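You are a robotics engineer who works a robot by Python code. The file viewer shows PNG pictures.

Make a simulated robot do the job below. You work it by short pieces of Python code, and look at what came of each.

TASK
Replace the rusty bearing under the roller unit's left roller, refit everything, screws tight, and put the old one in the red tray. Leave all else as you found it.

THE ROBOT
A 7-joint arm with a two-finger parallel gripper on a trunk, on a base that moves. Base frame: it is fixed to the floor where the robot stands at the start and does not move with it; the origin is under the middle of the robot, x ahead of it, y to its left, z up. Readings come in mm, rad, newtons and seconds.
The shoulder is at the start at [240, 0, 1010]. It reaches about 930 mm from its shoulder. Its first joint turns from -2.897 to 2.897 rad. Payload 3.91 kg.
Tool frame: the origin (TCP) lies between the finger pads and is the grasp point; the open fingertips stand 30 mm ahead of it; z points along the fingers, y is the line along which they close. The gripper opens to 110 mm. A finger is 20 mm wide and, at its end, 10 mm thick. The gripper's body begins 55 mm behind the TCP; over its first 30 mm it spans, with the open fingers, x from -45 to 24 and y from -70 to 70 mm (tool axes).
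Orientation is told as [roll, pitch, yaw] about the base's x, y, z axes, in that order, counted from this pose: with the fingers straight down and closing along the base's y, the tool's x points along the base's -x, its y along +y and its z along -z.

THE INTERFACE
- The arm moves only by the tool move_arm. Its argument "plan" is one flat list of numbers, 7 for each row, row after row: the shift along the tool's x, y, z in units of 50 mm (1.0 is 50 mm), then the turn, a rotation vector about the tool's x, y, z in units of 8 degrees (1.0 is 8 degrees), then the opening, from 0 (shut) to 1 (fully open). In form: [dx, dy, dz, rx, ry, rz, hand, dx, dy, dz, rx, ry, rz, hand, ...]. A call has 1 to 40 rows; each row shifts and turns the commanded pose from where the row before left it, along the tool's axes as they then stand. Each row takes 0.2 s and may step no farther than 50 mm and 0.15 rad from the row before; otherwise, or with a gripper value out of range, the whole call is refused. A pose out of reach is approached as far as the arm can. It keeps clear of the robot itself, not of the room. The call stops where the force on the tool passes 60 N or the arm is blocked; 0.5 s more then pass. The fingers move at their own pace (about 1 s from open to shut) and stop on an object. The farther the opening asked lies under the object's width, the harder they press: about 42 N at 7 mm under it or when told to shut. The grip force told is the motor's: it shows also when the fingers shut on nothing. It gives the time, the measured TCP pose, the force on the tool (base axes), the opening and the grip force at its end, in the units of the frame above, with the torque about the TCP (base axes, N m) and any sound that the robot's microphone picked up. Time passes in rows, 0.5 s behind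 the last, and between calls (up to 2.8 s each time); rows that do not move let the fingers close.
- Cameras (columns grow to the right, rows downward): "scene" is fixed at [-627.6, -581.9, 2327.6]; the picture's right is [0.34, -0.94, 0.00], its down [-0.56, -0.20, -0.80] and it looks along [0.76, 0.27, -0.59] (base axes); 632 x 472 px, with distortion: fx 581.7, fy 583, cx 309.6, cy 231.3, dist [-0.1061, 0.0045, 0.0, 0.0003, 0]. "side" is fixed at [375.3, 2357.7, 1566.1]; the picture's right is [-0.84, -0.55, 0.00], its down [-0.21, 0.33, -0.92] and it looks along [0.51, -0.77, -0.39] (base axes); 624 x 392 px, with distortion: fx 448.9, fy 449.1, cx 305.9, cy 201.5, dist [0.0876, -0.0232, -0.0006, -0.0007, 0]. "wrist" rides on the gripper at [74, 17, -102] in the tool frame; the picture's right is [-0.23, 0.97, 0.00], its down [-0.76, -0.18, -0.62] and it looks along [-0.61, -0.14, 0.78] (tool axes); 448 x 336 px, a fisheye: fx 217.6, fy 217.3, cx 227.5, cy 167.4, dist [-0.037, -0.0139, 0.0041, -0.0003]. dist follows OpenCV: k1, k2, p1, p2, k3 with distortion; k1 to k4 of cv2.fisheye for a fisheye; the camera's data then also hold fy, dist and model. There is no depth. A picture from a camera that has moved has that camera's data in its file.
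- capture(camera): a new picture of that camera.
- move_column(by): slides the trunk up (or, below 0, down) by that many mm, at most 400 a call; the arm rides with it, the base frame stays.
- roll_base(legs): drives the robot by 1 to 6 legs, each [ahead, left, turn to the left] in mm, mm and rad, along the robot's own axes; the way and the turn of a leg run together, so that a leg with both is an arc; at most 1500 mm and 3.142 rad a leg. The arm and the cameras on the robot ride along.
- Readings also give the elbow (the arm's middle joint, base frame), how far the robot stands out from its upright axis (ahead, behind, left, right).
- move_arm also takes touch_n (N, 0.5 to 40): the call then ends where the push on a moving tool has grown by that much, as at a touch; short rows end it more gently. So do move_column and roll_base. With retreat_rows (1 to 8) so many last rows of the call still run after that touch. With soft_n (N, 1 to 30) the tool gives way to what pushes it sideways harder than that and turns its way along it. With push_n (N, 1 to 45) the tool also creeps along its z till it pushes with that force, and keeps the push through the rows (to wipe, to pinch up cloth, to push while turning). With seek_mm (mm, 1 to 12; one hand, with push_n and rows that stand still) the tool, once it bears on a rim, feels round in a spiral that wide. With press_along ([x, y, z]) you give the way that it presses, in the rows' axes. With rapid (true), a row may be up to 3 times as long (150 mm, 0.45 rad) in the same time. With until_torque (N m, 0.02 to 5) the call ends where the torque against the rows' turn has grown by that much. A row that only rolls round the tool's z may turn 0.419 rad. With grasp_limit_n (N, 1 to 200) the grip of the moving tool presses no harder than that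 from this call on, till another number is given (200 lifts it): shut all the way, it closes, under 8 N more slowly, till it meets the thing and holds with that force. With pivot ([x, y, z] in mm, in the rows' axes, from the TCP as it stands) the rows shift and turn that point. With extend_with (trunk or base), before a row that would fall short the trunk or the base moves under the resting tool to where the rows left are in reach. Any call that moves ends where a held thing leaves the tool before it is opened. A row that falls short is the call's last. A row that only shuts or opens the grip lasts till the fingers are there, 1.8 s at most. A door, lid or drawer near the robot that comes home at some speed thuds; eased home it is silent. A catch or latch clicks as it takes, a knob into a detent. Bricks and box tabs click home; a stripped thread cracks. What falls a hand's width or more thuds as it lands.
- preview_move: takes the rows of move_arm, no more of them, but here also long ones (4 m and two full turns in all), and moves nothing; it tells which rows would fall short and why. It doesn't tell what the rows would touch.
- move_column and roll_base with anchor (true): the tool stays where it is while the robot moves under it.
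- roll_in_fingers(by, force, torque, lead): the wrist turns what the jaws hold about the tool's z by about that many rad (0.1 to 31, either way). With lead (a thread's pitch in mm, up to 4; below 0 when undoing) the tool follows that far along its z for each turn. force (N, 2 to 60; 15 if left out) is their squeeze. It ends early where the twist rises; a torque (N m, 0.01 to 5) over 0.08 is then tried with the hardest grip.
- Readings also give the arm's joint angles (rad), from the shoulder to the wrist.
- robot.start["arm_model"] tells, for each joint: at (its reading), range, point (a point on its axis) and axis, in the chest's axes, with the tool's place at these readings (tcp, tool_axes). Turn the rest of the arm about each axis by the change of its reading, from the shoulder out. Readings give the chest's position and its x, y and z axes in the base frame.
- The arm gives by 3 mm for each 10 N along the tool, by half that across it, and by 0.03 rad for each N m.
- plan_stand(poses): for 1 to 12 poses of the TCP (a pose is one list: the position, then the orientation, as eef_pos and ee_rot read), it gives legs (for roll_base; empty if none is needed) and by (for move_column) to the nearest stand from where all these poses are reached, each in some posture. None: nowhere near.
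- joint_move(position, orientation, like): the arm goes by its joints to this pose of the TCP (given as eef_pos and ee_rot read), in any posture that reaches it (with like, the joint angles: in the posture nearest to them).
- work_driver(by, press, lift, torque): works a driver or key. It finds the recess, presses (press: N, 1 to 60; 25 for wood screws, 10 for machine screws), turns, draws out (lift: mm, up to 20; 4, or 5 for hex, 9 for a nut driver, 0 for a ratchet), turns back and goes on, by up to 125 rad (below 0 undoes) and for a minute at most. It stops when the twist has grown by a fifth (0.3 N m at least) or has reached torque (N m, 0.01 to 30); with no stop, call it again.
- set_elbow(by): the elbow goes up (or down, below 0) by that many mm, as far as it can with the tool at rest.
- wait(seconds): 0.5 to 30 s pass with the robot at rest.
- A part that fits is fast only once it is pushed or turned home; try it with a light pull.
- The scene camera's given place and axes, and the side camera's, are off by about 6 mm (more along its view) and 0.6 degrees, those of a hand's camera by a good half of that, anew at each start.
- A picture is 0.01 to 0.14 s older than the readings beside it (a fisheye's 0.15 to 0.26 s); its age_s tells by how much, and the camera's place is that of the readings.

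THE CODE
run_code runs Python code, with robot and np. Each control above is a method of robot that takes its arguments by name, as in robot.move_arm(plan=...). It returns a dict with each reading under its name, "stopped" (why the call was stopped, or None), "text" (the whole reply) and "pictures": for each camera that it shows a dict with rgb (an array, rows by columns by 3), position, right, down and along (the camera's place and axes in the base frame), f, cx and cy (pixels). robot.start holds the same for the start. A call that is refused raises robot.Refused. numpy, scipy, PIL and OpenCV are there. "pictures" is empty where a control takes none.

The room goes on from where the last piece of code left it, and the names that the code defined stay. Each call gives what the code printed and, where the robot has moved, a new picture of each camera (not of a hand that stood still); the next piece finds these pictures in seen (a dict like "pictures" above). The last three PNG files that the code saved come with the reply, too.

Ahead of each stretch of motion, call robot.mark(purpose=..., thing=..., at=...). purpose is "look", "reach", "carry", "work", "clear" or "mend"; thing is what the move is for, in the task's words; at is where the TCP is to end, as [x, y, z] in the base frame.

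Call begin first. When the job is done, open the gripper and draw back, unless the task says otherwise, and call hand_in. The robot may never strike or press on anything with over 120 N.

Request:
begin()

```text
The code runs in /workdir/runs/start0.
t: 0.0
eef_pos: [468.7, 113.6, 1104.6]
ee_rot: [-0.001, 0.001, 0.002]
force: [-0.6, 0.2, -0.1]
wrist_torque: [0.03, -0.01, -0.02]
width: 110.0
finger_force: 0.0
joint angles: [0.846, 1.981, -0.782, 2.189, -0.744, 1.874, -1.492]
elbow: [468.6, -222.0, 1176.7]
trunk travel left (down, up): [-525.0, 157.0]
robot x, y, heading: [-4.5, 0.1, -0.003]
stands out: [546.0, 340.0, 340.0, 340.0]
chest position: [139.7, 1.4, 1009.4]
chest axes: [[1.0, 0.0, 0.0], [0.0, 1.0, 0.0], [0.0, 0.0, 1.0]]
at 0 s; pictures: scene, wrist, side
```

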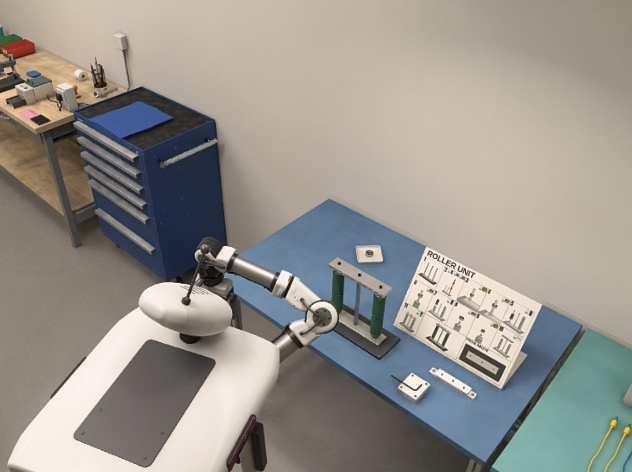

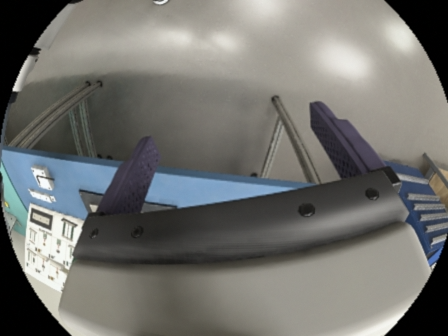

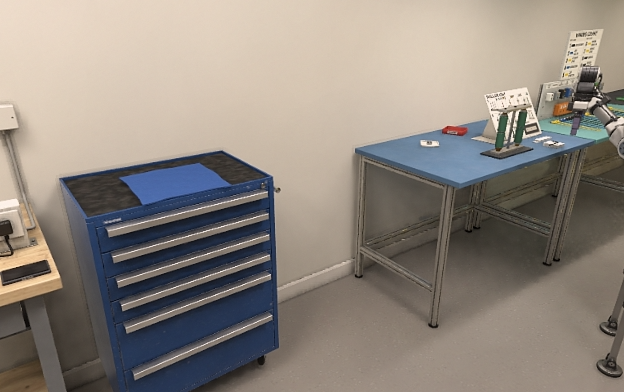

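```python
from PIL import Image
import cv2, json
print({k:(v if k!='pictures' else list(v)) for k,v in robot.start.items() if k not in('text',)})
P=robot.start['pictures']
for k,v in P.items(): print(k,{a:b for a,b in v.items() if a!='rgb'})
def crop(p,box,s,name):
    im=Image.fromarray(p['rgb']).crop(box); im=im.resize((im.width*s,im.height*s),Image.BICUBIC); im.save(name)
crop(P['scene'],(300,220,560,420),5,'a.png')
crop(P['side'],(400,60,624,200),5,'b.png')
crop(P['wrist'],(0,130,200,320),5,'c.png')
```

```text
{'stopped': None, 't': 0.0, 'eef_pos': [468.7, 113.6, 1104.6], 'ee_rot': [-0.001, 0.001, 0.002], 'force': [-0.6, 0.2, -0.1], 'wrist_torque': [0.03, -0.01, -0.02], 'width': 110.0, 'finger_force': 0.0, 'joint angles': [0.846, 1.981, -0.782, 2.189, -0.744, 1.874, -1.492], 'elbow': [468.6, -222.0, 1176.7], 'trunk travel left (down, up)': [-525.0, 157.0], 'robot x, y, heading': [-4.5, 0.1, -0.003], 'stands out': [546.0, 340.0, 340.0, 340.0], 'chest position': [139.7, 1.4, 1009.4], 'chest axes': [[1.0, 0.0, 0.0], [0.0, 1.0, 0.0], [0.0, 0.0, 1.0]], 'pictures': ['scene', 'wrist', 'side'], 'arm_model': {'at': [0.84648, 1.98165, -0.78121, 2.18864, -0.74316, 1.87483, -1.49191], 'range': [[-2.86234, 2.86234], [-1.15192, 2.16421], [-2.56563, 2.56563], [0.03491, 2.56563], [-2.86234, 2.86234], [-2.00713, 2.00713], [-3.00197, 3.00197]], 'point': [[100.0, 0.0, 100.0], [100.0, 0.0, 0.0], [165.6, -74.2, 43.1], [330.7, -223.2, 166.7], [346.4, -119.5, 226.0], [328.0, 113.3, 299.3], [328.0, 113.3, 229.3]], 'axis': [[0.0, 0.0, -1.0], [-0.7489, -0.6627, 0.0], [0.6075, -0.6866, 0.3994], [-0.7181, -0.2599, 0.6456], [-0.0752, 0.9512, 0.2993], [-0.9969, -0.0788, 0.0], [0.0, 0.0, -1.0]], 'slides': [False, False, False, False, False, False, False], 'tcp': [328.0, 113.3, 94.3], 'tool_axes':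 [[-1.0, 0.0, 0.0], [0.0, 1.0, 0.0], [0.0, 0.0, -1.0]]}}
scene {'position': array([-627.6, -581.9, 2327.6]), 'right': array([ 0.3382, -0.9411,  0.    ]), 'down': array([-0.5594, -0.201 , -0.8041]), 'along': array([ 0.7567,  0.272 , -0.5945]), 'f': 581.7, 'cx': 309.6, 'cy': 231.3, 'fy': 583.0, 'dist': array([-0.1061,  0.0045,  0.    ,  0.0003,  0.    ]), 'model': 'radial', 'age_s': 0.098}
wrist {'position': array([ 392.9,  130.8, 1205.6]), 'right': array([2.295e-01, 9.733e-01, 5.000e-04]), 'down': array([ 0.7618, -0.1799,  0.6224]), 'along': array([ 0.6058, -0.1424, -0.7827]), 'f': 217.6, 'cx': 227.5, 'cy': 167.4, 'fy': 217.3, 'dist': array([-0.037 , -0.0139,  0.0041, -0.0003]), 'model': 'fisheye', 'age_s': 0.216}
side {'position': array([ 375.3, 2357.7, 1566.1]), 'right': array([-0.8356, -0.5494,  0.    ]), 'down': array([-0.2143,  0.3259, -0.9208]), 'along': array([ 0.5059, -0.7694, -0.39  ]), 'f': 448.9, 'cx': 305.9, 'cy': 201.5, 'fy': 449.1, 'dist': array([ 0.0876, -0.0232, -0.0006, -0.0007,  0.    ]), 'model': 'radial', 'age_s': 0.088}
at 0 s; pictures: a.png, b.png, c.png
```

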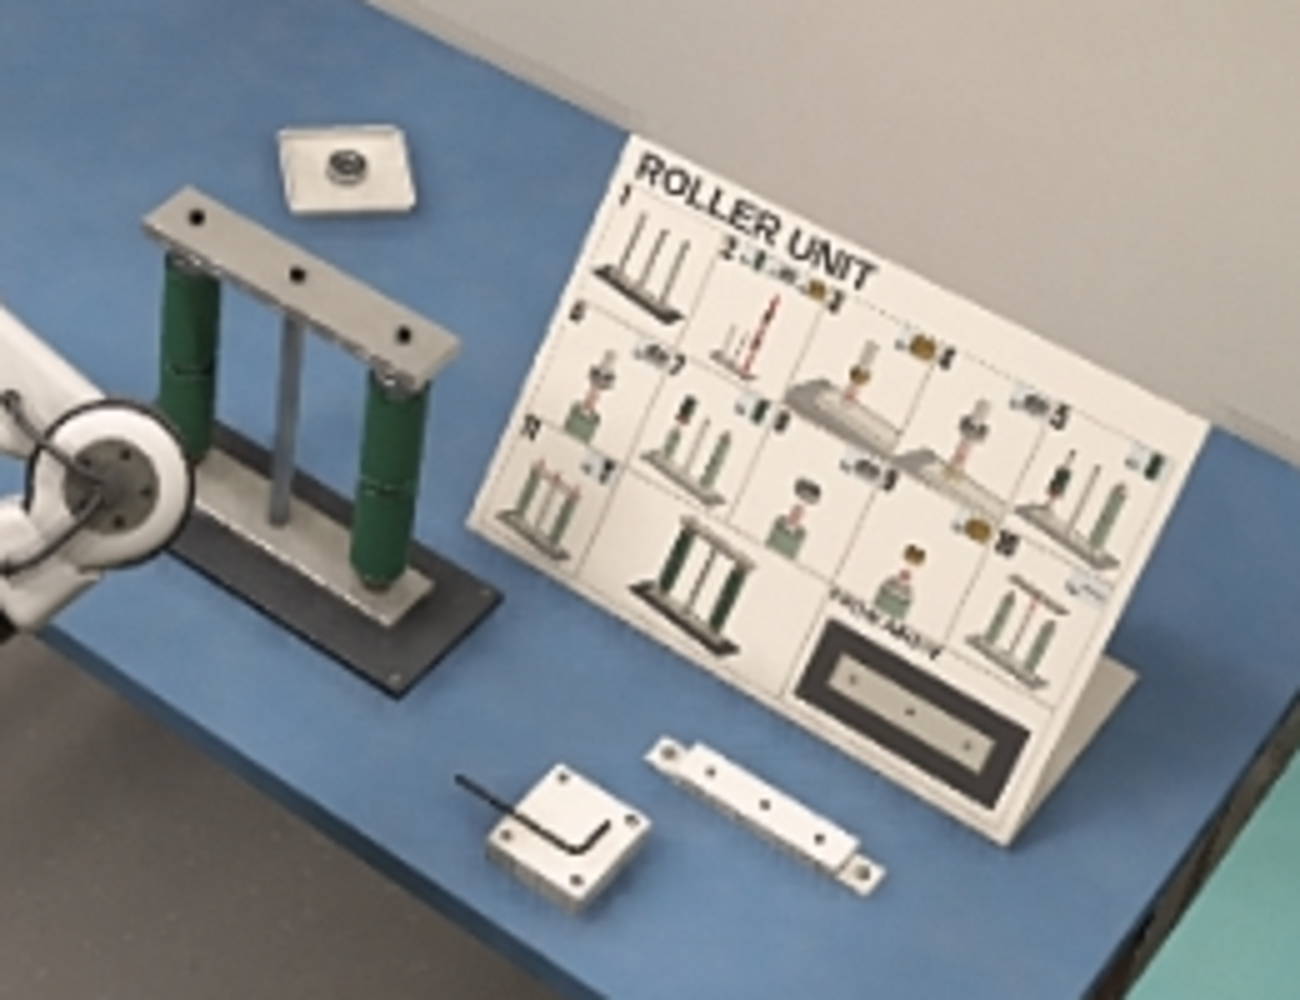

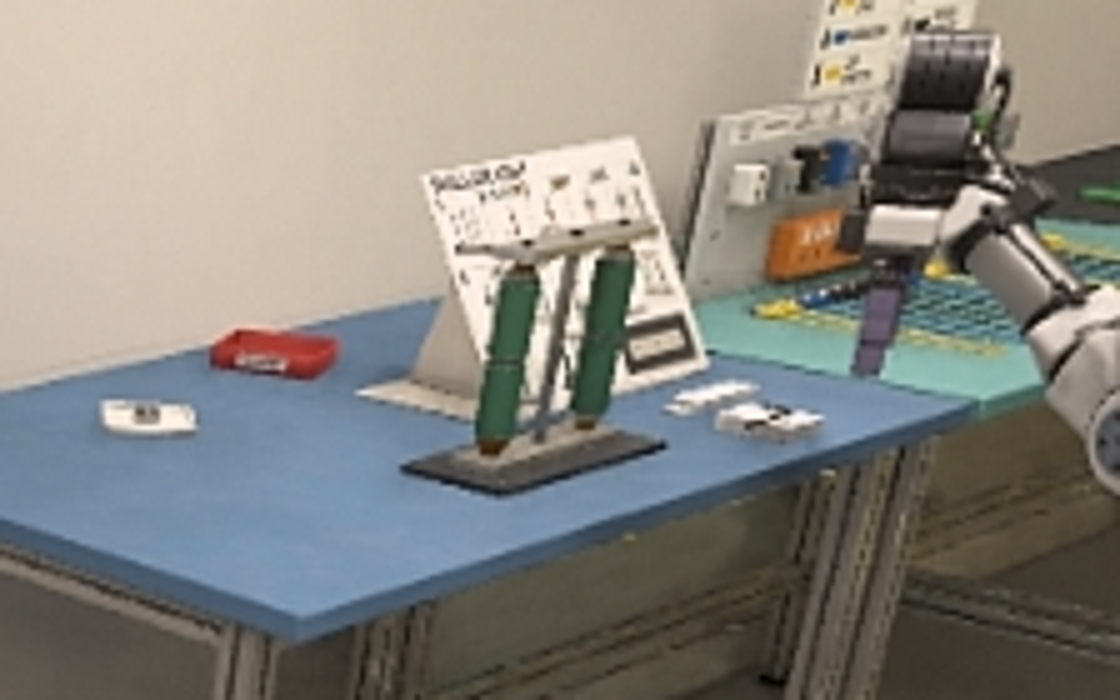

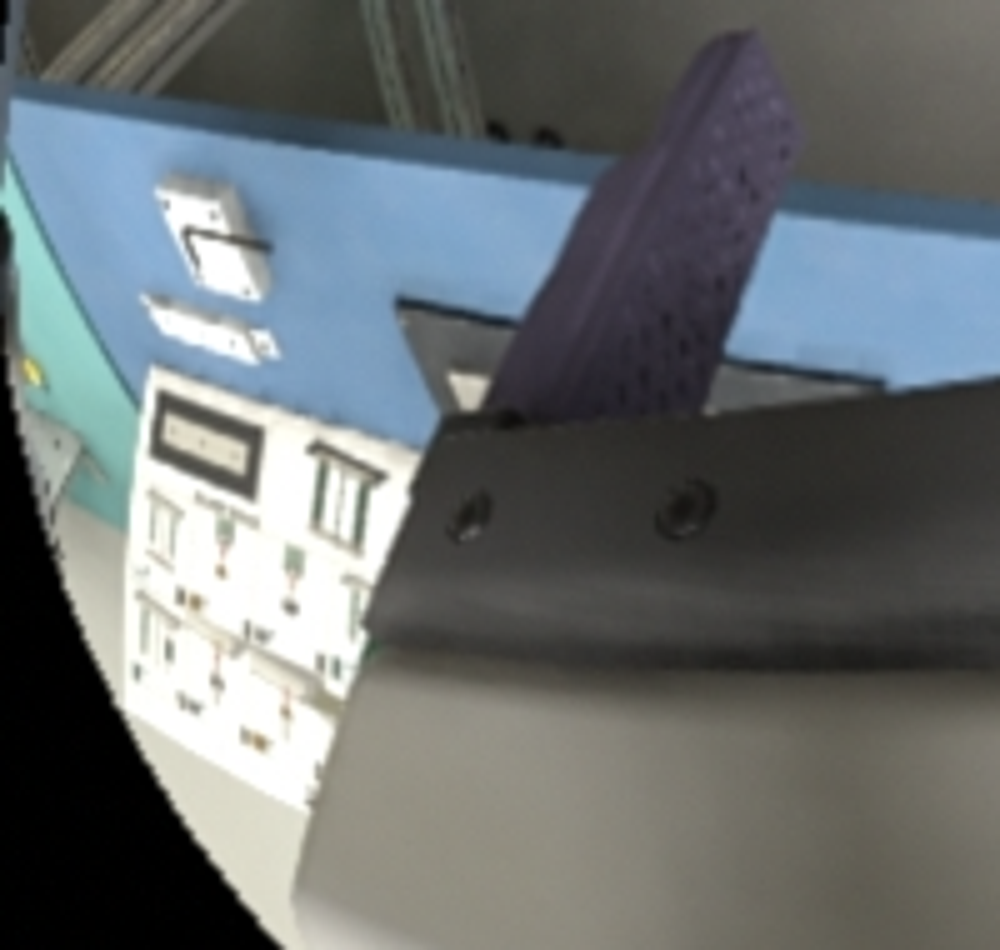

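```python
from scipy.spatial.transform import Rotation as Rot
from scipy.optimize import least_squares
def cap(cam,n=1):
    ims=[];p=None
    for i in range(n):
        r=robot.capture(camera=cam); p=r['pictures'][cam]; ims.append(p['rgb'].astype(float))
    p=dict(p); p['rgb']=np.clip(np.mean(ims,0),0,255).astype(np.uint8); return p
def Rc(p):
    R=np.array([p['right'],p['down'],p['along']],float)
    u,s,vt=np.linalg.svd(R); return u@vt
def proj(p,X):
    X=np.atleast_2d(np.array(X,float)); c=(X-p['position'])@Rc(p).T
    d=p['dist']
    if p['model']=='fisheye':
        r=np.hypot(c[:,0],c[:,1]); th=np.arctan2(r,c[:,2])
        td=th*(1+d[0]*th**2+d[1]*th**4+d[2]*th**6+d[3]*th**8)
        x=td*c[:,0]/np.maximum(r,1e-9); y=td*c[:,1]/np.maximum(r,1e-9)
    else:
        a=c[:,0]/c[:,2]; b=c[:,1]/c[:,2]; r2=a*a+b*b
        k=1+d[0]*r2+d[1]*r2**2+d[4]*r2**3
        x=a*k+2*d[2]*a*b+d[3]*(r2+2*a*a); y=b*k+d[2]*(r2+2*b*b)+2*d[3]*a*b
    return np.stack([p['f']*x+p['cx'],p['fy']*y+p['cy']],1)
def ray(p,uv):
    x=(uv[0]-p['cx'])/p['f']; y=(uv[1]-p['cy'])/p['fy']; d=p['dist']
    if p['model']=='fisheye':
        td=np.hypot(x,y); th=td
        for i in range(30):
            f=th*(1+d[0]*th**2+d[1]*th**4+d[2]*th**6+d[3]*th**8)-td
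            df=1+3*d[0]*th**2+5*d[1]*th**4+7*d[2]*th**6+9*d[3]*th**8
            th-=f/df
        v=np.array([np.sin(th)*x/max(td,1e-9),np.sin(th)*y/max(td,1e-9),np.cos(th)])
    else:
        q=cv2.undistortPoints(np.array([[[x,y]]],float),np.eye(3),np.array(d,float))[0,0]
        v=np.array([q[0],q[1],1.]); v/=np.linalg.norm(v)
    return Rc(p).T@v
def onz(p,uv,z):
    v=ray(p,uv); return p['position']+v*(z-p['position'][2])/v[2]
def tri(*obs):
    A=np.zeros((3,3));b=np.zeros(3)
    for p,uv in obs:
        v=ray(p,uv); M=np.eye(3)-np.outer(v,v); A+=M; b+=M@p['position']
    X=np.linalg.solve(A,b)
    return X,[np.round(proj(p,X)[0]-uv,1) for p,uv in obs]
def crop(p,box,s,name,grid=True,pts=None,gam=1.0):
    from PIL import ImageDraw
    a=p['rgb']
    if gam!=1.0: a=(255*(a/255.)**gam).astype(np.uint8)
    im=Image.fromarray(a).crop(box); im=im.resize((im.width*s,im.height*s),Image.LANCZOS)
    d=ImageDraw.Draw(im)
    if grid:
        st=10 if s>=5 else 20
        for x in range((box[0]//st+1)*st,box[2],st):
            X=(x-box[0]+.5)*s; d.line([X,0,X,8],fill=(255,255,0)); d.text((X-8,9),str(x),fill=(255,255,0))
        for y in range((box[1]//st+1)*st,box[3],st):
            Y=(y-box[1]+.5)*s; d.line([0,Y,8,Y],fill=(255,255,0)); d.text((10,Y-5),str(y),fill=(255,255,0))
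    if pts is not None:
        for u,v in pts:
            X=(u-box[0]+.5)*s;Y=(v-box[1]+.5)*s; d.ellipse([X-1.5,Y-1.5,X+1.5,Y+1.5],fill=(255,0,0))
    im.save(name)
np.set_printoptions(precision=2,suppress=True,linewidth=160)
S0=cap('scene',6); D0=cap('side',6); W0=cap('wrist',4)
crop(S0,(390,240,550,395),8,'a.png',grid=False)
crop(S0,(320,235,410,365),10,'b.png')
crop(D0,(470,95,575,165),12,'c.png')
```

```text
at 0 s; pictures: a.png, b.png, c.png
```

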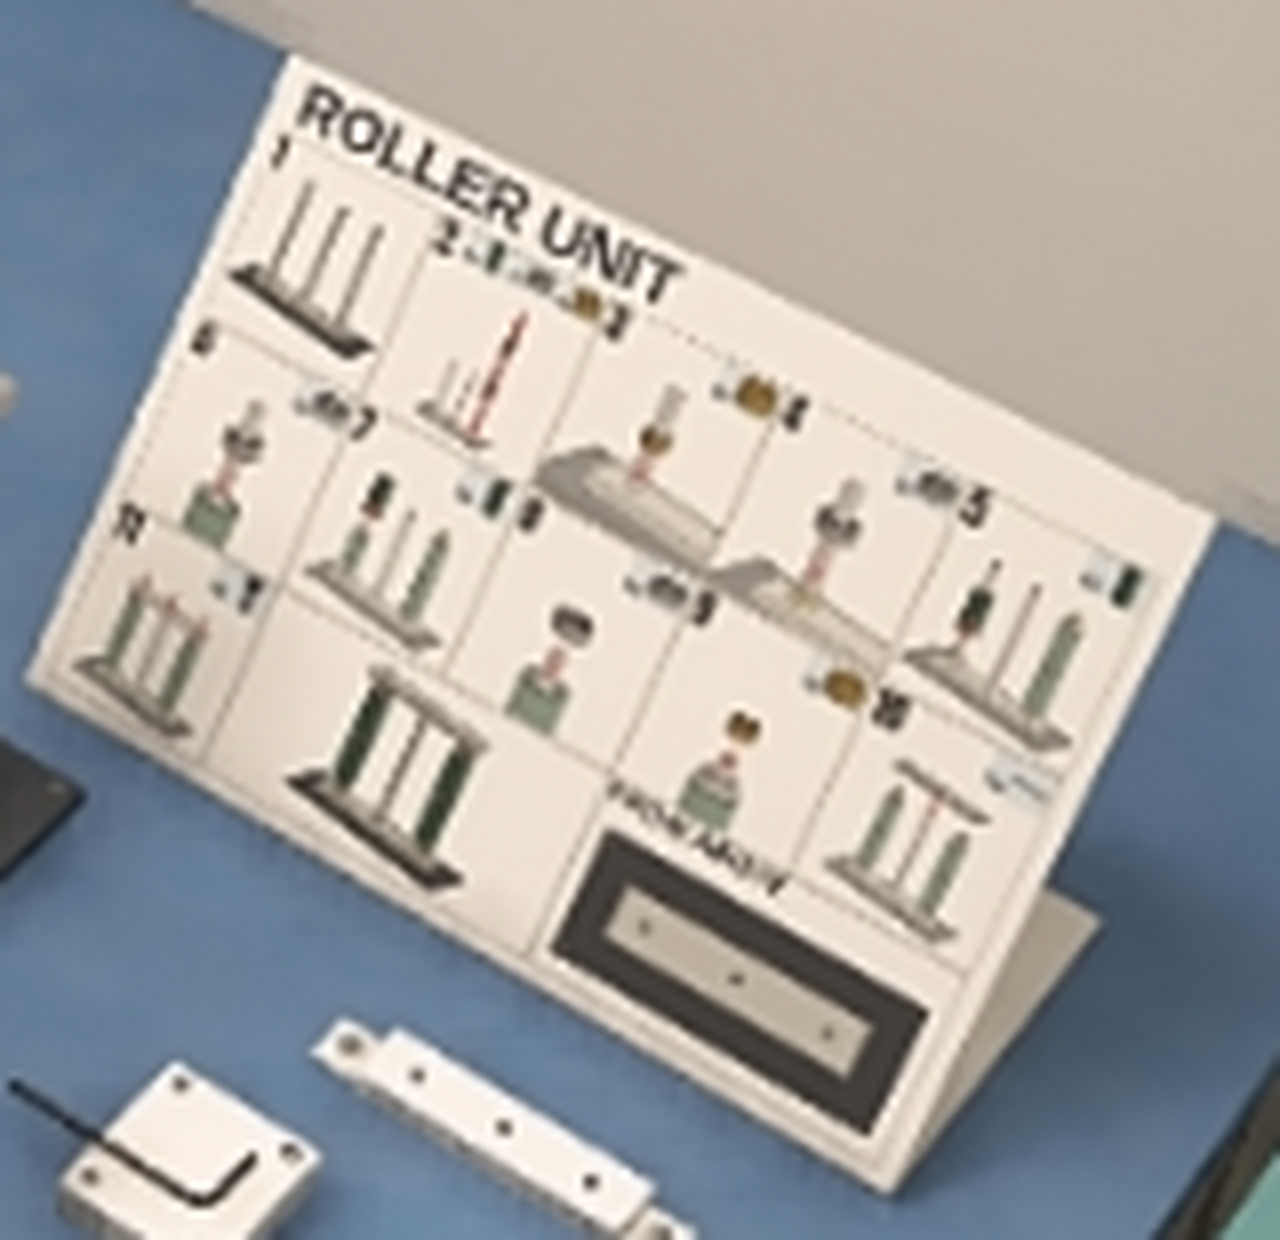

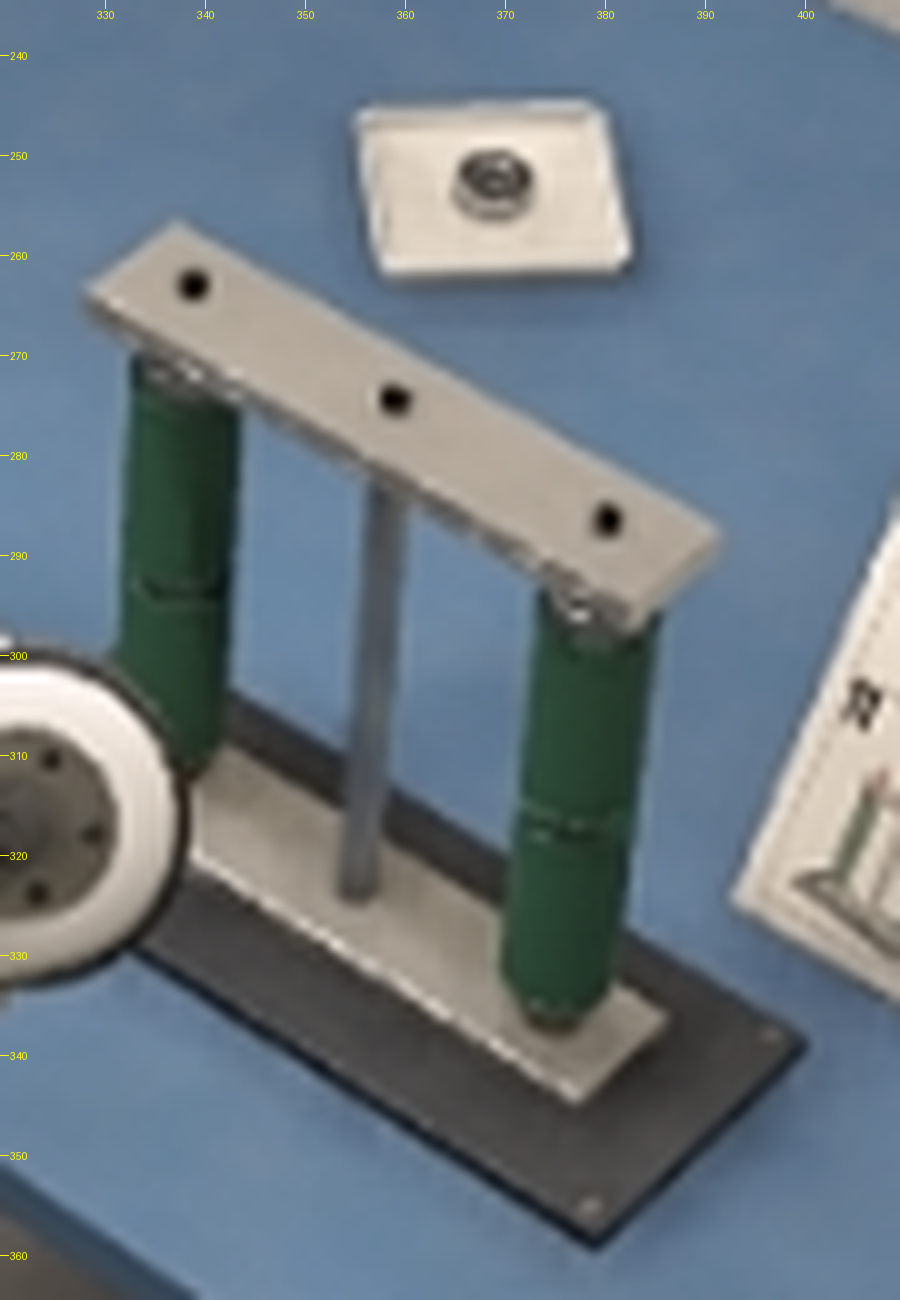

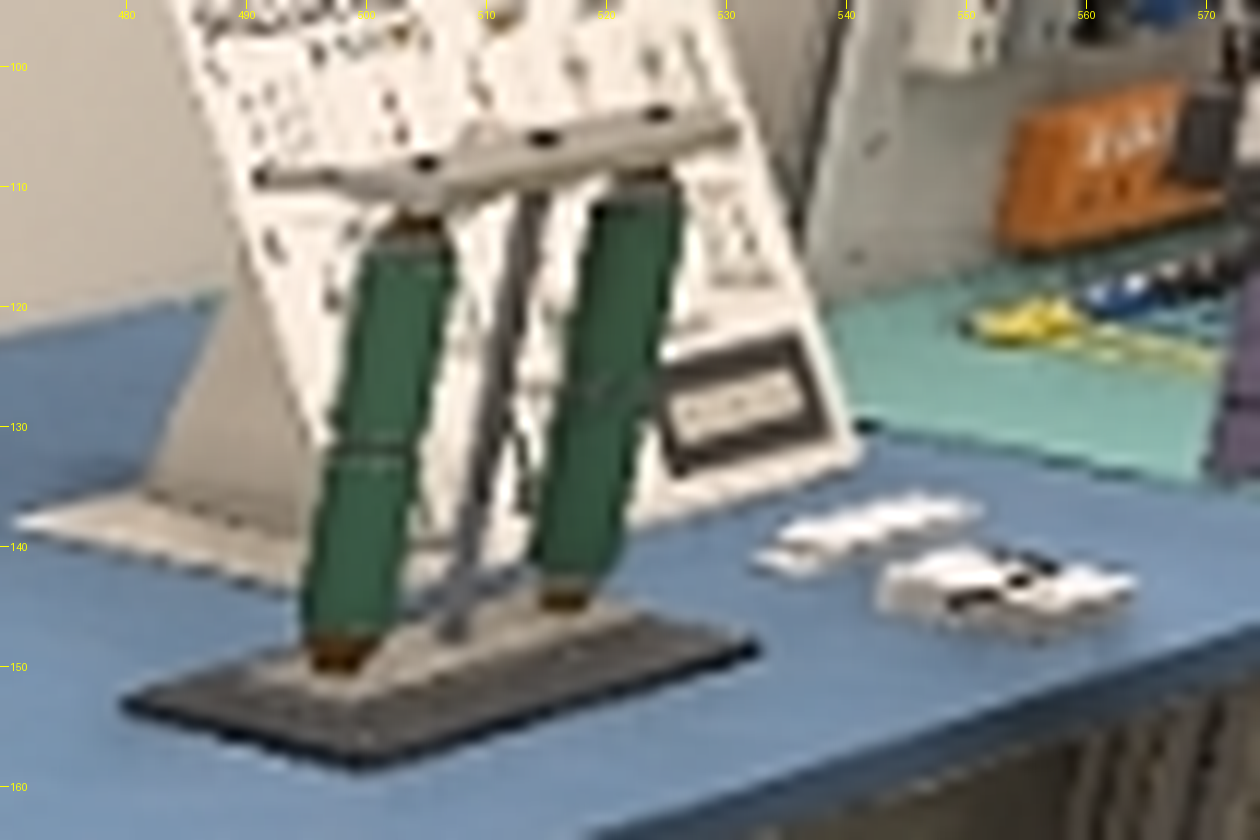

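```python
for n,a,b in [('sL',(338.8,263),(505,108)),('sM',(359,274.4),(514.7,106)),('sR',(380.3,286.5),(524.2,104)),
 ('postfoot',(355.3,323.5),(507.2,147.3)),('baseFR',(379,359),(532.5,148.8)),('newb',(368.9,252.3),(429.3,142))]:
    print(n,*tri((S0,a),(D0,b)))
crop(S0,(380,355,490,410),11,'a.png')
crop(D0,(410,115,480,155),14,'b.png')
crop(W0,(10,150,110,230),11,'c.png')
```

```text
sL [ 811.55 -167.97 1091.78] [array([-0.,  0.]), array([-0., -0.])]
sM [ 780.43 -246.95 1090.97] [array([ 0.1, -0.2]), array([0.1, 0.1])]
sR [ 748.76 -326.71 1090.29] [array([ 0.1, -0.5]), array([0.2, 0.3])]
postfoot [ 777.62 -246.59  868.84] [array([ 0.1, -0.4]), array([0.2, 0.2])]
baseFR [ 668.4  -362.02  847.56] [array([ 0.3, -0.8]), array([0.3, 0.4])]
newb [1185.82 -184.74  857.55] [array([-0.2,  0.7]), array([-0.3, -0.4])]
at 0 s; pictures: a.png, b.png, c.png
```

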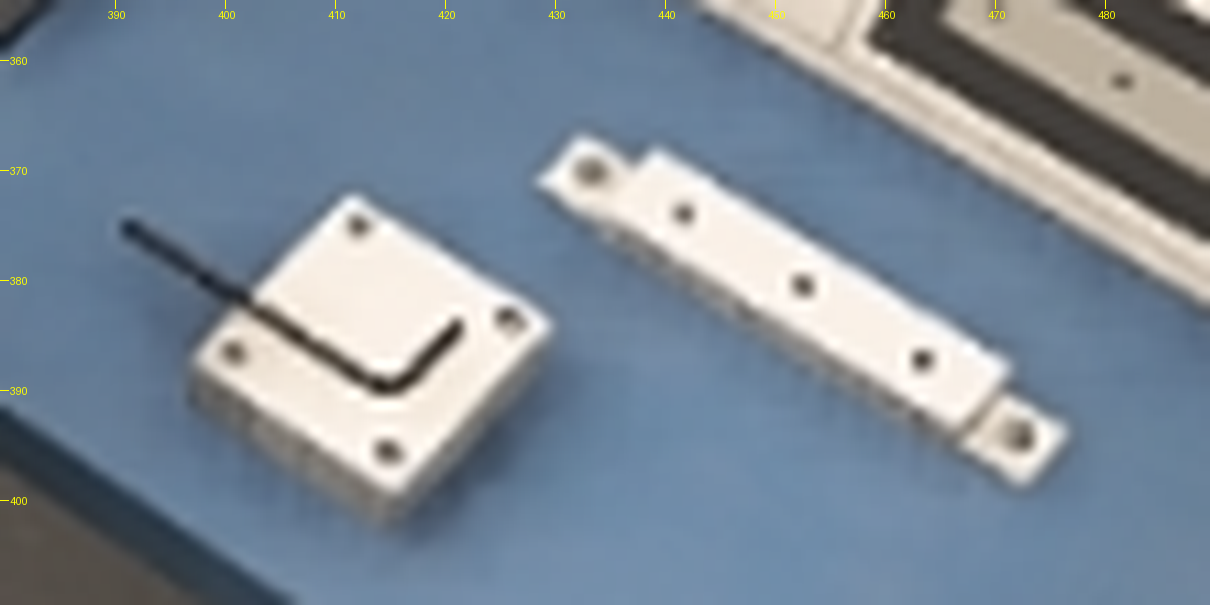

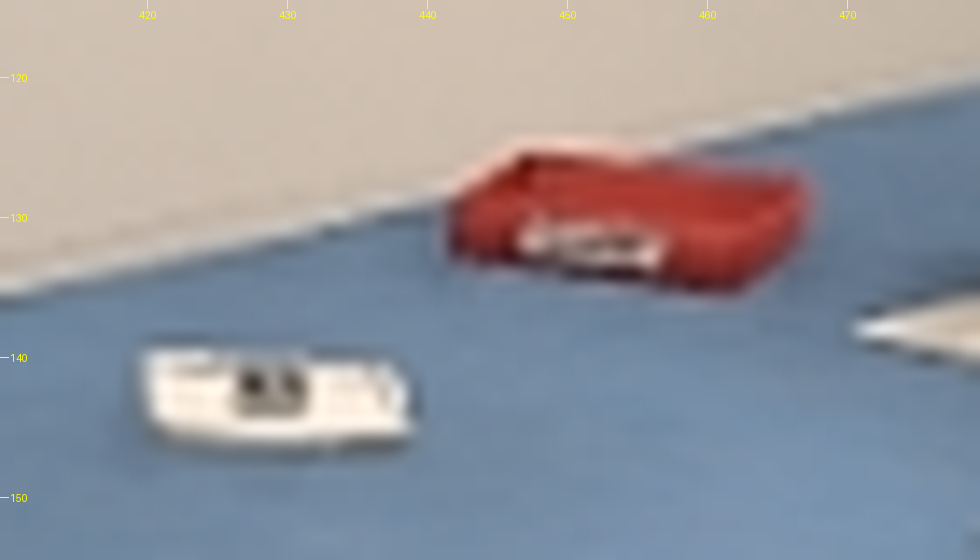

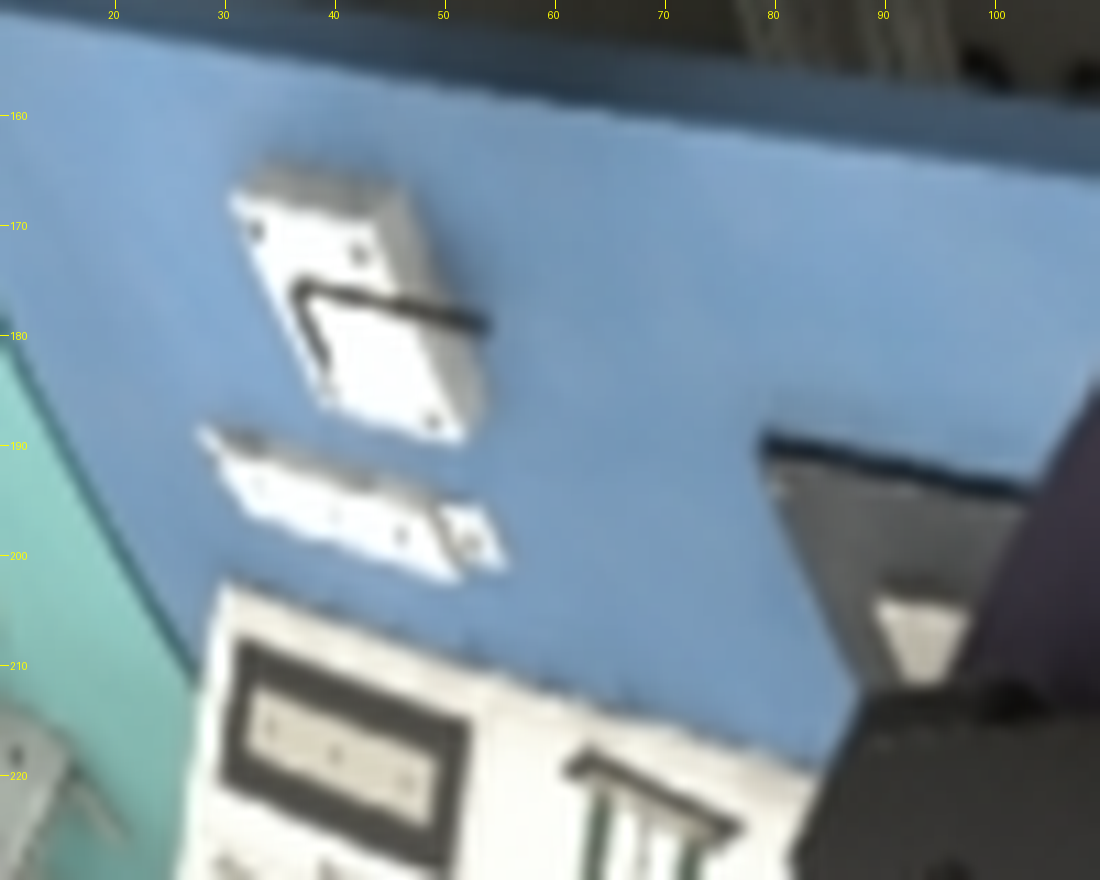

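```python
zt=843
for n,a,b in [('keytip',(390.8,375),(548.8,144.7)),('keybend',(414.8,389.8),(557,141.5))]:
    print(n,*tri((S0,a),(D0,b)))
print('keytip',*tri((S0,(390.8,375)),(W0,(53.8,179))))
print('keybend',*tri((S0,(414.8,389.8)),(W0,(36.5,175.5))))
print('baseFR',*tri((S0,(379,359)),(W0,(78.6,190))))
print('blk',*tri((S0,(400.7,386.5)),(W0,(42.2,172.6))))
for n,uv,z in [('tabFL',(234,262),zt),('tabBL',(330,198),zt),('tabBR',(582,326),zt),('tabFR',(484,463),zt),('h1',(441.6,373.8),zt+15),('h2',(452.4,380.4),zt+15),('h3',(463.3,387.2),zt+15),
  ('ktip',(390.8,375),zt+25),('kb',(414.8,389.8),zt+25),('kend',(421.3,383.8),zt+25),('sheetL',(393,324),zt),('sheetR',(501,389),zt),('sheetRB',(527.5,355),zt),('bBR',(400,339),zt+5),
  ('plate1',(327.5,263.7),1088),('plate2',(337.2,256.5),1088),('plate3',(391.7,288),1088),('plate4',(382.5,296),1088),
  ('tr1',(355,245.5),zt+10),('tr2',(379.5,244.5),zt+10),('tr3',(382.7,261),zt+10),('tr4',(357.5,261.7),zt+10)]:
    print(n,onz(S0,uv,z))
for n,uv,z in [('red1',(441.8,133),zt),('red2',(462.5,135.5),zt),('red3',(467,131),zt),('tFL',(459.5,183),zt),('tBL',(355.5,149),zt),('tFR',(594,140),zt),('bFL',(499.5,158.7),zt),('bBL',(479.5,153.7),zt),('stand',(470.5,138),zt)]:
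    print(n,onz(D0,uv,z))
print('sheet top',*tri((S0,(426.3,247)),(D0,(484,94.5))))
print('sheet topR',*tri((S0,(542,305)),(D0,(527,87.3))))
crop(S0,(0,0,632,472),2,'a.png');crop(D0,(0,0,624,392),2,'b.png')
```

```text
keytip [ 600.38 -417.35  866.74] [array([ 0.4, -1.1]), array([0.5, 0.5])]
keybend [ 570.08 -502.49  867.36] [array([ 0.6, -1.8]), array([0.8, 0.8])]
keytip [ 584.05 -417.77  873.39] [array([-0.5,  1.4]), array([0.1, 1.7])]
keybend [ 552.95 -501.99  872.77] [array([-0.5,  1.2]), array([0.1, 1.3])]
baseFR [ 651.01 -363.53  856.88] [array([-0.4,  1.3]), array([0.2, 1.5])]
blk [ 551.52 -457.58  872.2 ] [array([-0.5,  1.2]), array([0.1, 1.4])]
tabFL [964.8  313.06 843.  ]
tabBL [1539.16   95.95  843.  ]
tabBR [ 1055.34 -1018.67   843.  ]
tabFR [ 389.5  -742.97  843.  ]
h1 [ 661.6  -570.49  858.  ]
h2 [ 645.99 -608.03  858.  ]
h3 [ 629.95 -645.3   858.  ]
ktip [ 594.73 -417.41  868.  ]
kb [ 561.99 -502.15  868.  ]
kend [ 591.84 -516.7   868.  ]
sheetL [ 842.85 -367.73  843.  ]
sheetR [ 674.24 -762.48  843.  ]
sheetRB [ 849.78 -835.39  843.  ]
bBR [ 775.78 -407.93  848.  ]
plate1 [ 799.84 -132.3  1088.  ]
plate2 [ 847.11 -151.23 1088.  ]
plate3 [ 754.04 -362.42 1088.  ]
plate4 [ 708.04 -343.89 1088.  ]
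tr1 [1220.25 -117.04  853.  ]
tr2 [1261.03 -210.87  853.  ]
tr3 [1160.79 -249.54  853.  ]
tr4 [1122.62 -155.77  853.  ]
red1 [1203.97 -476.22  843.  ]
red2 [1077.05 -481.07  843.  ]
red3 [1085.17 -609.26  843.  ]
tFL [849.81 370.12 843.  ]
tBL [1497.8   137.01  843.  ]
tFR [ 412.88 -758.79  843.  ]
bFL [ 782.28 -102.88  843.  ]
bBL [ 891.08 -140.58  843.  ]
stand [1019.78 -446.11  843.  ]
sheet top [ 978.99 -429.3  1106.6 ] [array([ 0.1, -0.4]), array([0.1, 0.2])]
sheet topR [ 820.31 -823.02 1103.04] [array([ 0.3, -1.1]), array([0.3, 0.5])]
at 0 s; pictures: a.png, b.png
```

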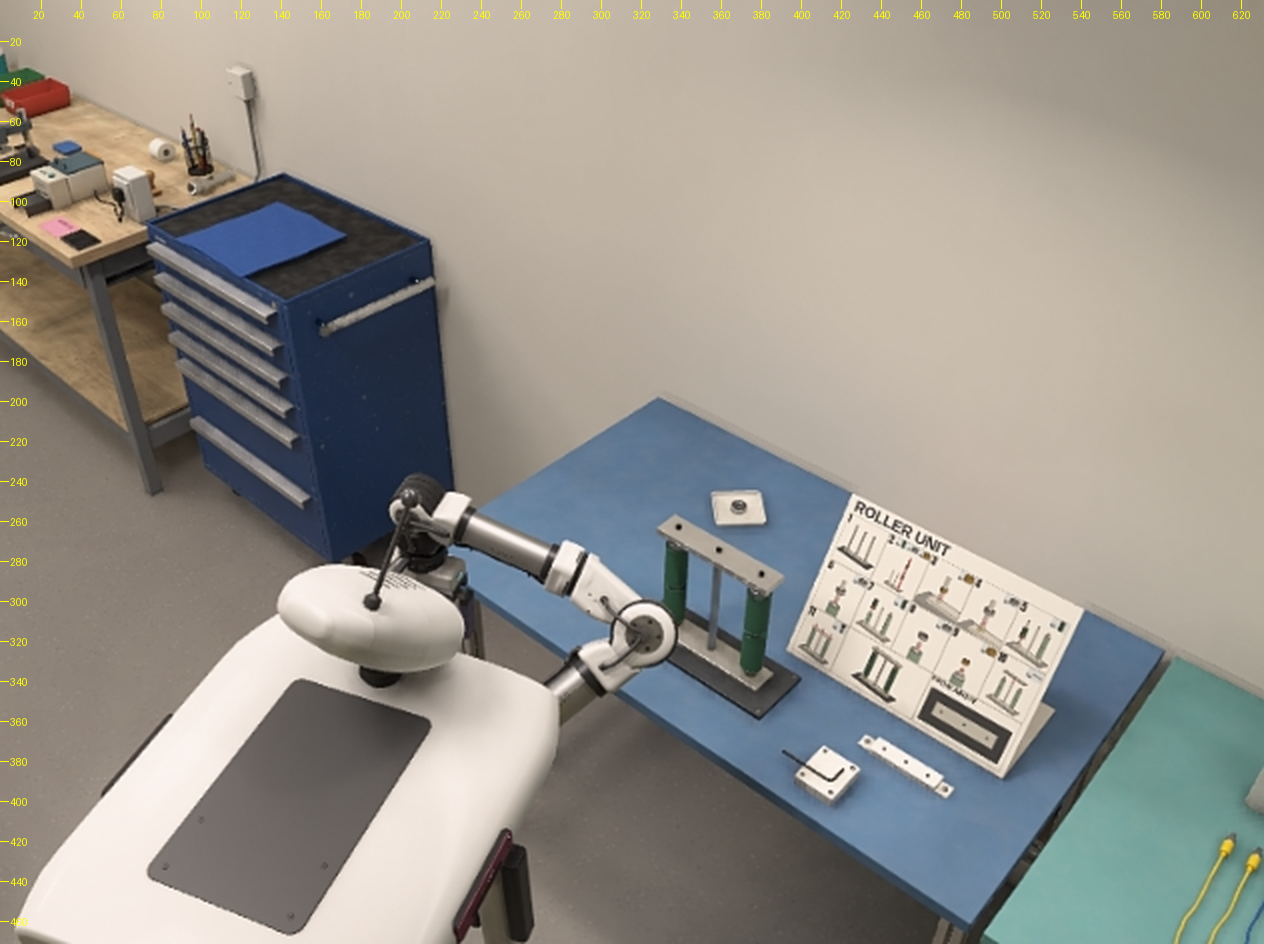

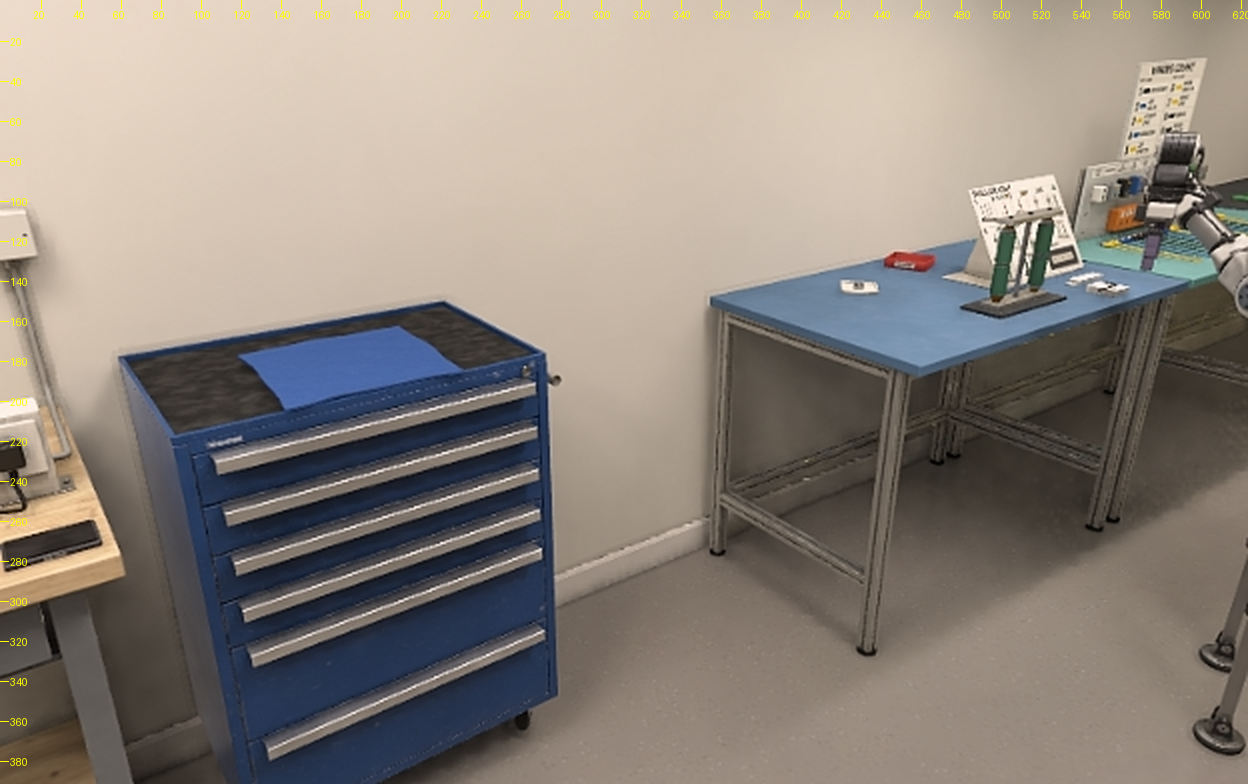

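```python
R0=np.diag([-1.,1,-1])
def rpy2R(e): return Rot.from_euler('xyz',e).as_matrix()@R0
def R2rpy(R): return Rot.from_matrix(R@R0.T).as_euler('xyz')
st=robot.start
Rt=rpy2R(st['ee_rot']); pt=np.array(st['eef_pos'])
print('cam in tool',Rt.T@(W0['position']-pt), (Rc(W0)@Rt).round(4))
def tp(p,Rt,pt,pts): return proj(p,(np.array(pts,float)@Rt.T)+pt)
pts=[]
for sy in(1,-1):
    for z in range(-55,31,5):
        for x in(10,-10): pts.append([x,55*sy,z])
        pts.append([10,65*sy,z])
uv=tp(W0,Rt,pt,pts)
crop(W0,(70,120,190,250),8,'a.png',pts=uv,gam=0.6)
crop(W0,(290,85,420,215),8,'b.png',pts=uv,gam=0.6)
crop(D0,(555,55,624,150),10,'c.png')
```

```text
cam in tool [  75.87   17.25 -100.94] [[-0.23  0.97 -0.  ]
 [-0.76 -0.18 -0.62]
 [-0.61 -0.14  0.78]]
at 0 s; pictures: a.png, b.png, c.png
```

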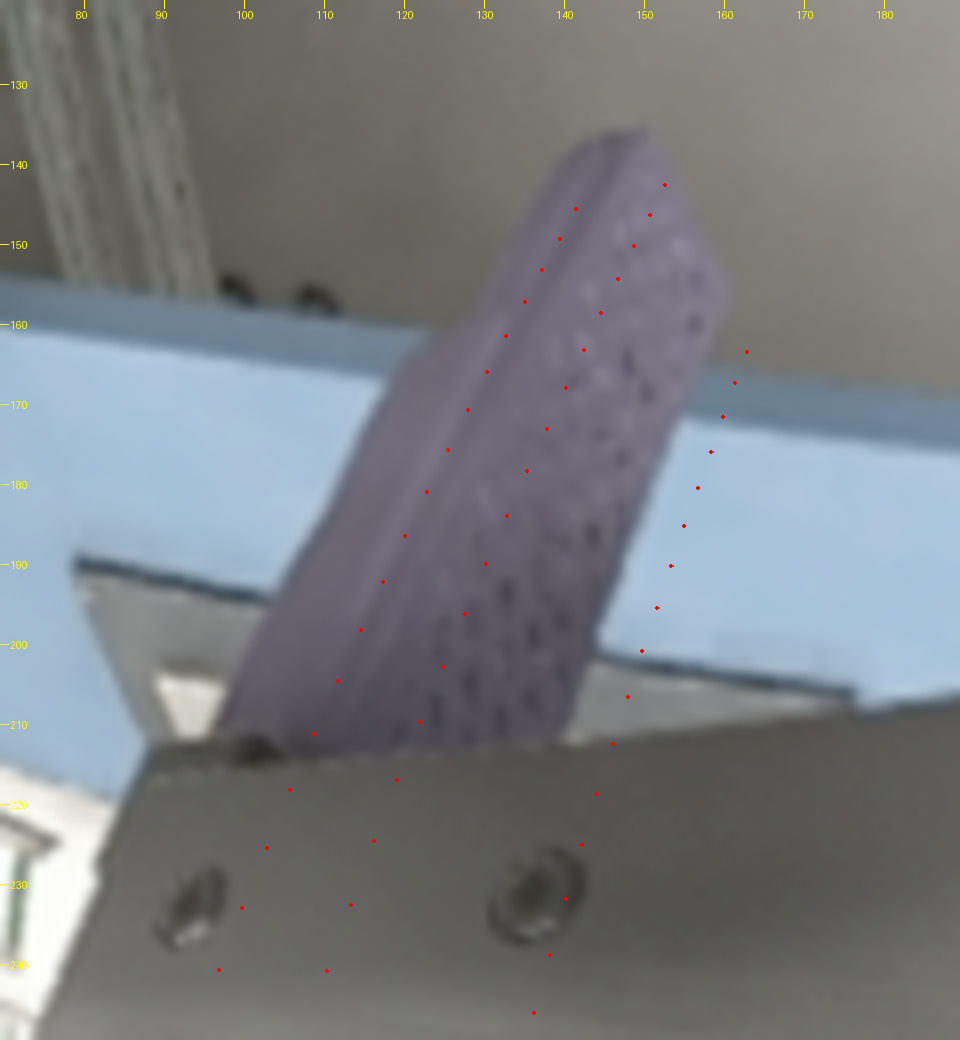

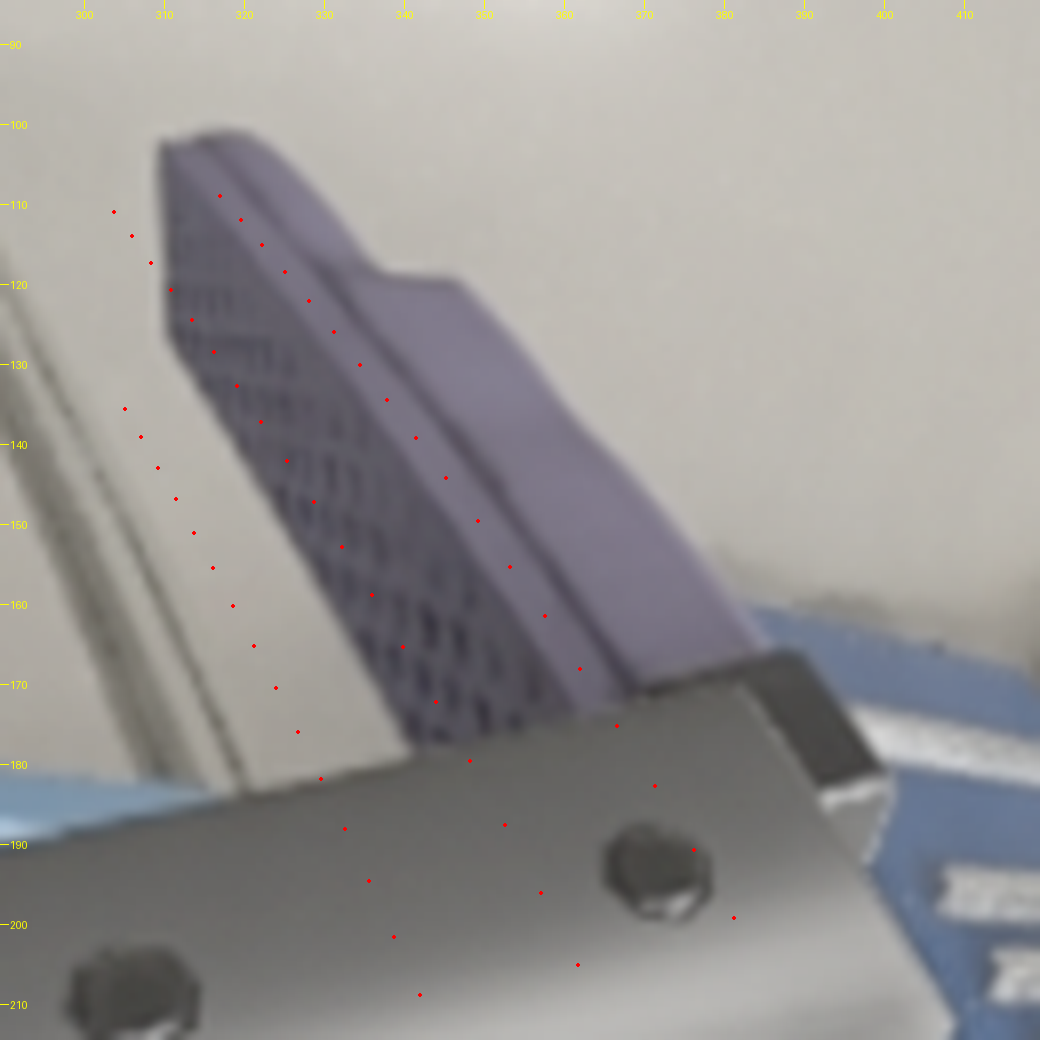

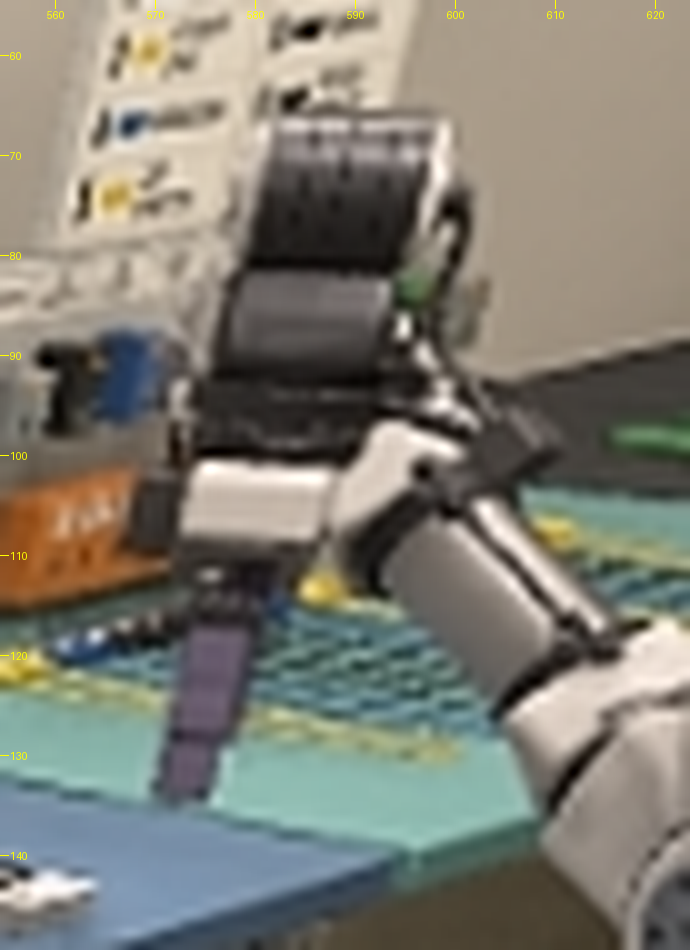

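```python
AM=robot.start['arm_model']
def fk(q,chest=np.zeros(3),Rch=np.eye(3),full=False):
    R=np.eye(3);t=np.zeros(3);pts=[]
    for i in range(7):
        a=np.array(AM['axis'][i],float);a/=np.linalg.norm(a);p=np.array(AM['point'][i])
        pts.append(chest+Rch@(R@p+t))
        Ri=Rot.from_rotvec(a*(q[i]-AM['at'][i])).as_matrix()
        t=R@(p-Ri@p)+t;R=R@Ri
    P=chest+Rch@(R@np.array(AM['tcp'])+t);RR=Rch@R@np.array(AM['tool_axes']).T
    return (P,RR,np.array(pts)) if full else (P,RR)
PSI=-0.377; O=np.array([780.,-247,0])
def Rz(a): return Rot.from_euler('z',a).as_matrix()
RT=Rz(PSI)
def W(u,v,z): return O+RT@np.array([u,v,z],float)
def T(p): return (np.array(p,float)-O)@RT
def Rdown(yaw=0): return Rz(PSI+yaw)@R0     # yaw relative to the table
U=RT[:,0];V=RT[:,1];Z=np.array([0,0,1.])
RKEY=np.stack([-V,-Z,U],1)
lo=np.array(AM['range'])[:,0];hi=np.array(AM['range'])[:,1]
def ik(P,R,chest,Rch,q0):
    def f(q):
        p,r=fk(q,chest,Rch)
        return np.r_[p-P,300*Rot.from_matrix(r@R.T).as_rotvec(),0.5*(q-q0)]
    s=least_squares(f,np.clip(q0,lo+1e-3,hi-1e-3),bounds=(lo,hi));return s.x,np.linalg.norm(s.fun[:6])
def slerp(Ra,Rb,t): return Ra@Rot.from_rotvec(Rot.from_matrix(Ra.T@Rb).as_rotvec()*t).as_matrix()
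for cz in (1010,1100,1160):
    chest=W(-640,-140,cz);q=np.array(AM['at'])
    Pa=W(-312,-27,cz+94);Ra=Rdown();Pb=W(-200,-245,868)
    print('chest z',cz)
    for t in np.linspace(0,1,21):
        q,e=ik(Pa+(Pb-Pa)*t,slerp(Ra,RKEY,t),chest,RT,q)
        if round(t*20)%5==0: print(t,q,round(e,1),T(fk(q,chest,RT,True)[2][3]).round())
print(W(-780,-140,0))
print(robot.plan_stand(poses=[list(W(-130,-245,868))+list(R2rpy(RKEY)),list(W(8,-425,890))+[0,0,PSI],list(W(0,85,1220))+[0,0,PSI],list(W(0,250,890))+[0,0,PSI]]))
```

```text
chest z 1010
0.0 [ 0.85  1.98 -0.78  2.19 -0.74  1.87 -1.49] 0.0 [-309. -364. 1176.]
0.25 [ 0.9   1.92 -0.83  2.45 -1.09  2.01 -1.8 ] 0.0 [-316. -383. 1156.]
0.5 [ 0.99  1.9  -1.03  2.57 -1.58  2.01 -2.23] 60.4 [-331. -403. 1144.]
0.75 [ 1.09  1.39 -1.45  2.57 -2.73  1.96 -3.  ] 137.7 [-343. -437.  948.]
1.0 [ 0.46  2.16 -2.57  2.57 -2.86  1.95 -1.95] 158.2 [-249. -263. 1187.]
chest z 1100
0.0 [ 0.85  1.98 -0.78  2.19 -0.74  1.87 -1.49] 0.0 [-309. -364. 1266.]
0.25 [ 0.9   1.89 -0.88  2.5  -1.13  1.98 -1.77] 0.0 [-311. -385. 1236.]
0.5 [ 0.91  1.85 -1.23  2.57 -1.71  2.01 -2.16] 78.2 [-303. -389. 1211.]
0.75 [ 0.5   2.02 -2.57  2.57 -2.86  1.9  -1.73] 117.0 [-235. -284. 1230.]
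1.0 [ 0.45  2.   -2.57  2.57 -2.86  2.01 -1.98] 164.8 [-226. -272. 1222.]
chest z 1160
0.0 [ 0.85  1.98 -0.78  2.19 -0.74  1.87 -1.49] 0.0 [-309. -364. 1326.]
0.25 [ 0.91  1.88 -0.91  2.53 -1.16  1.96 -1.76] 0.0 [-311. -387. 1291.]
0.5 [ 0.85  1.81 -1.37  2.57 -1.83  2.01 -2.1 ] 86.2 [-285. -379. 1253.]
0.75 [ 0.49  1.89 -2.57  2.57 -2.86  1.99 -1.74] 93.8 [-221. -287. 1246.]
1.0 [ 0.46  1.92 -2.57  2.57 -2.86  2.01 -2.  ] 180.9 [-219. -278. 1254.]
[  3.24 -90.02   0.  ]
{'stopped': None, 'text': 'legs: [[225.0, -225.0, 0.0]]\nby: 100.0', 'legs': [[225.0, -225.0, 0.0]], 'by': 100.0, 'pictures': {}}
at 0 s; pictures: scene, wrist, side
```

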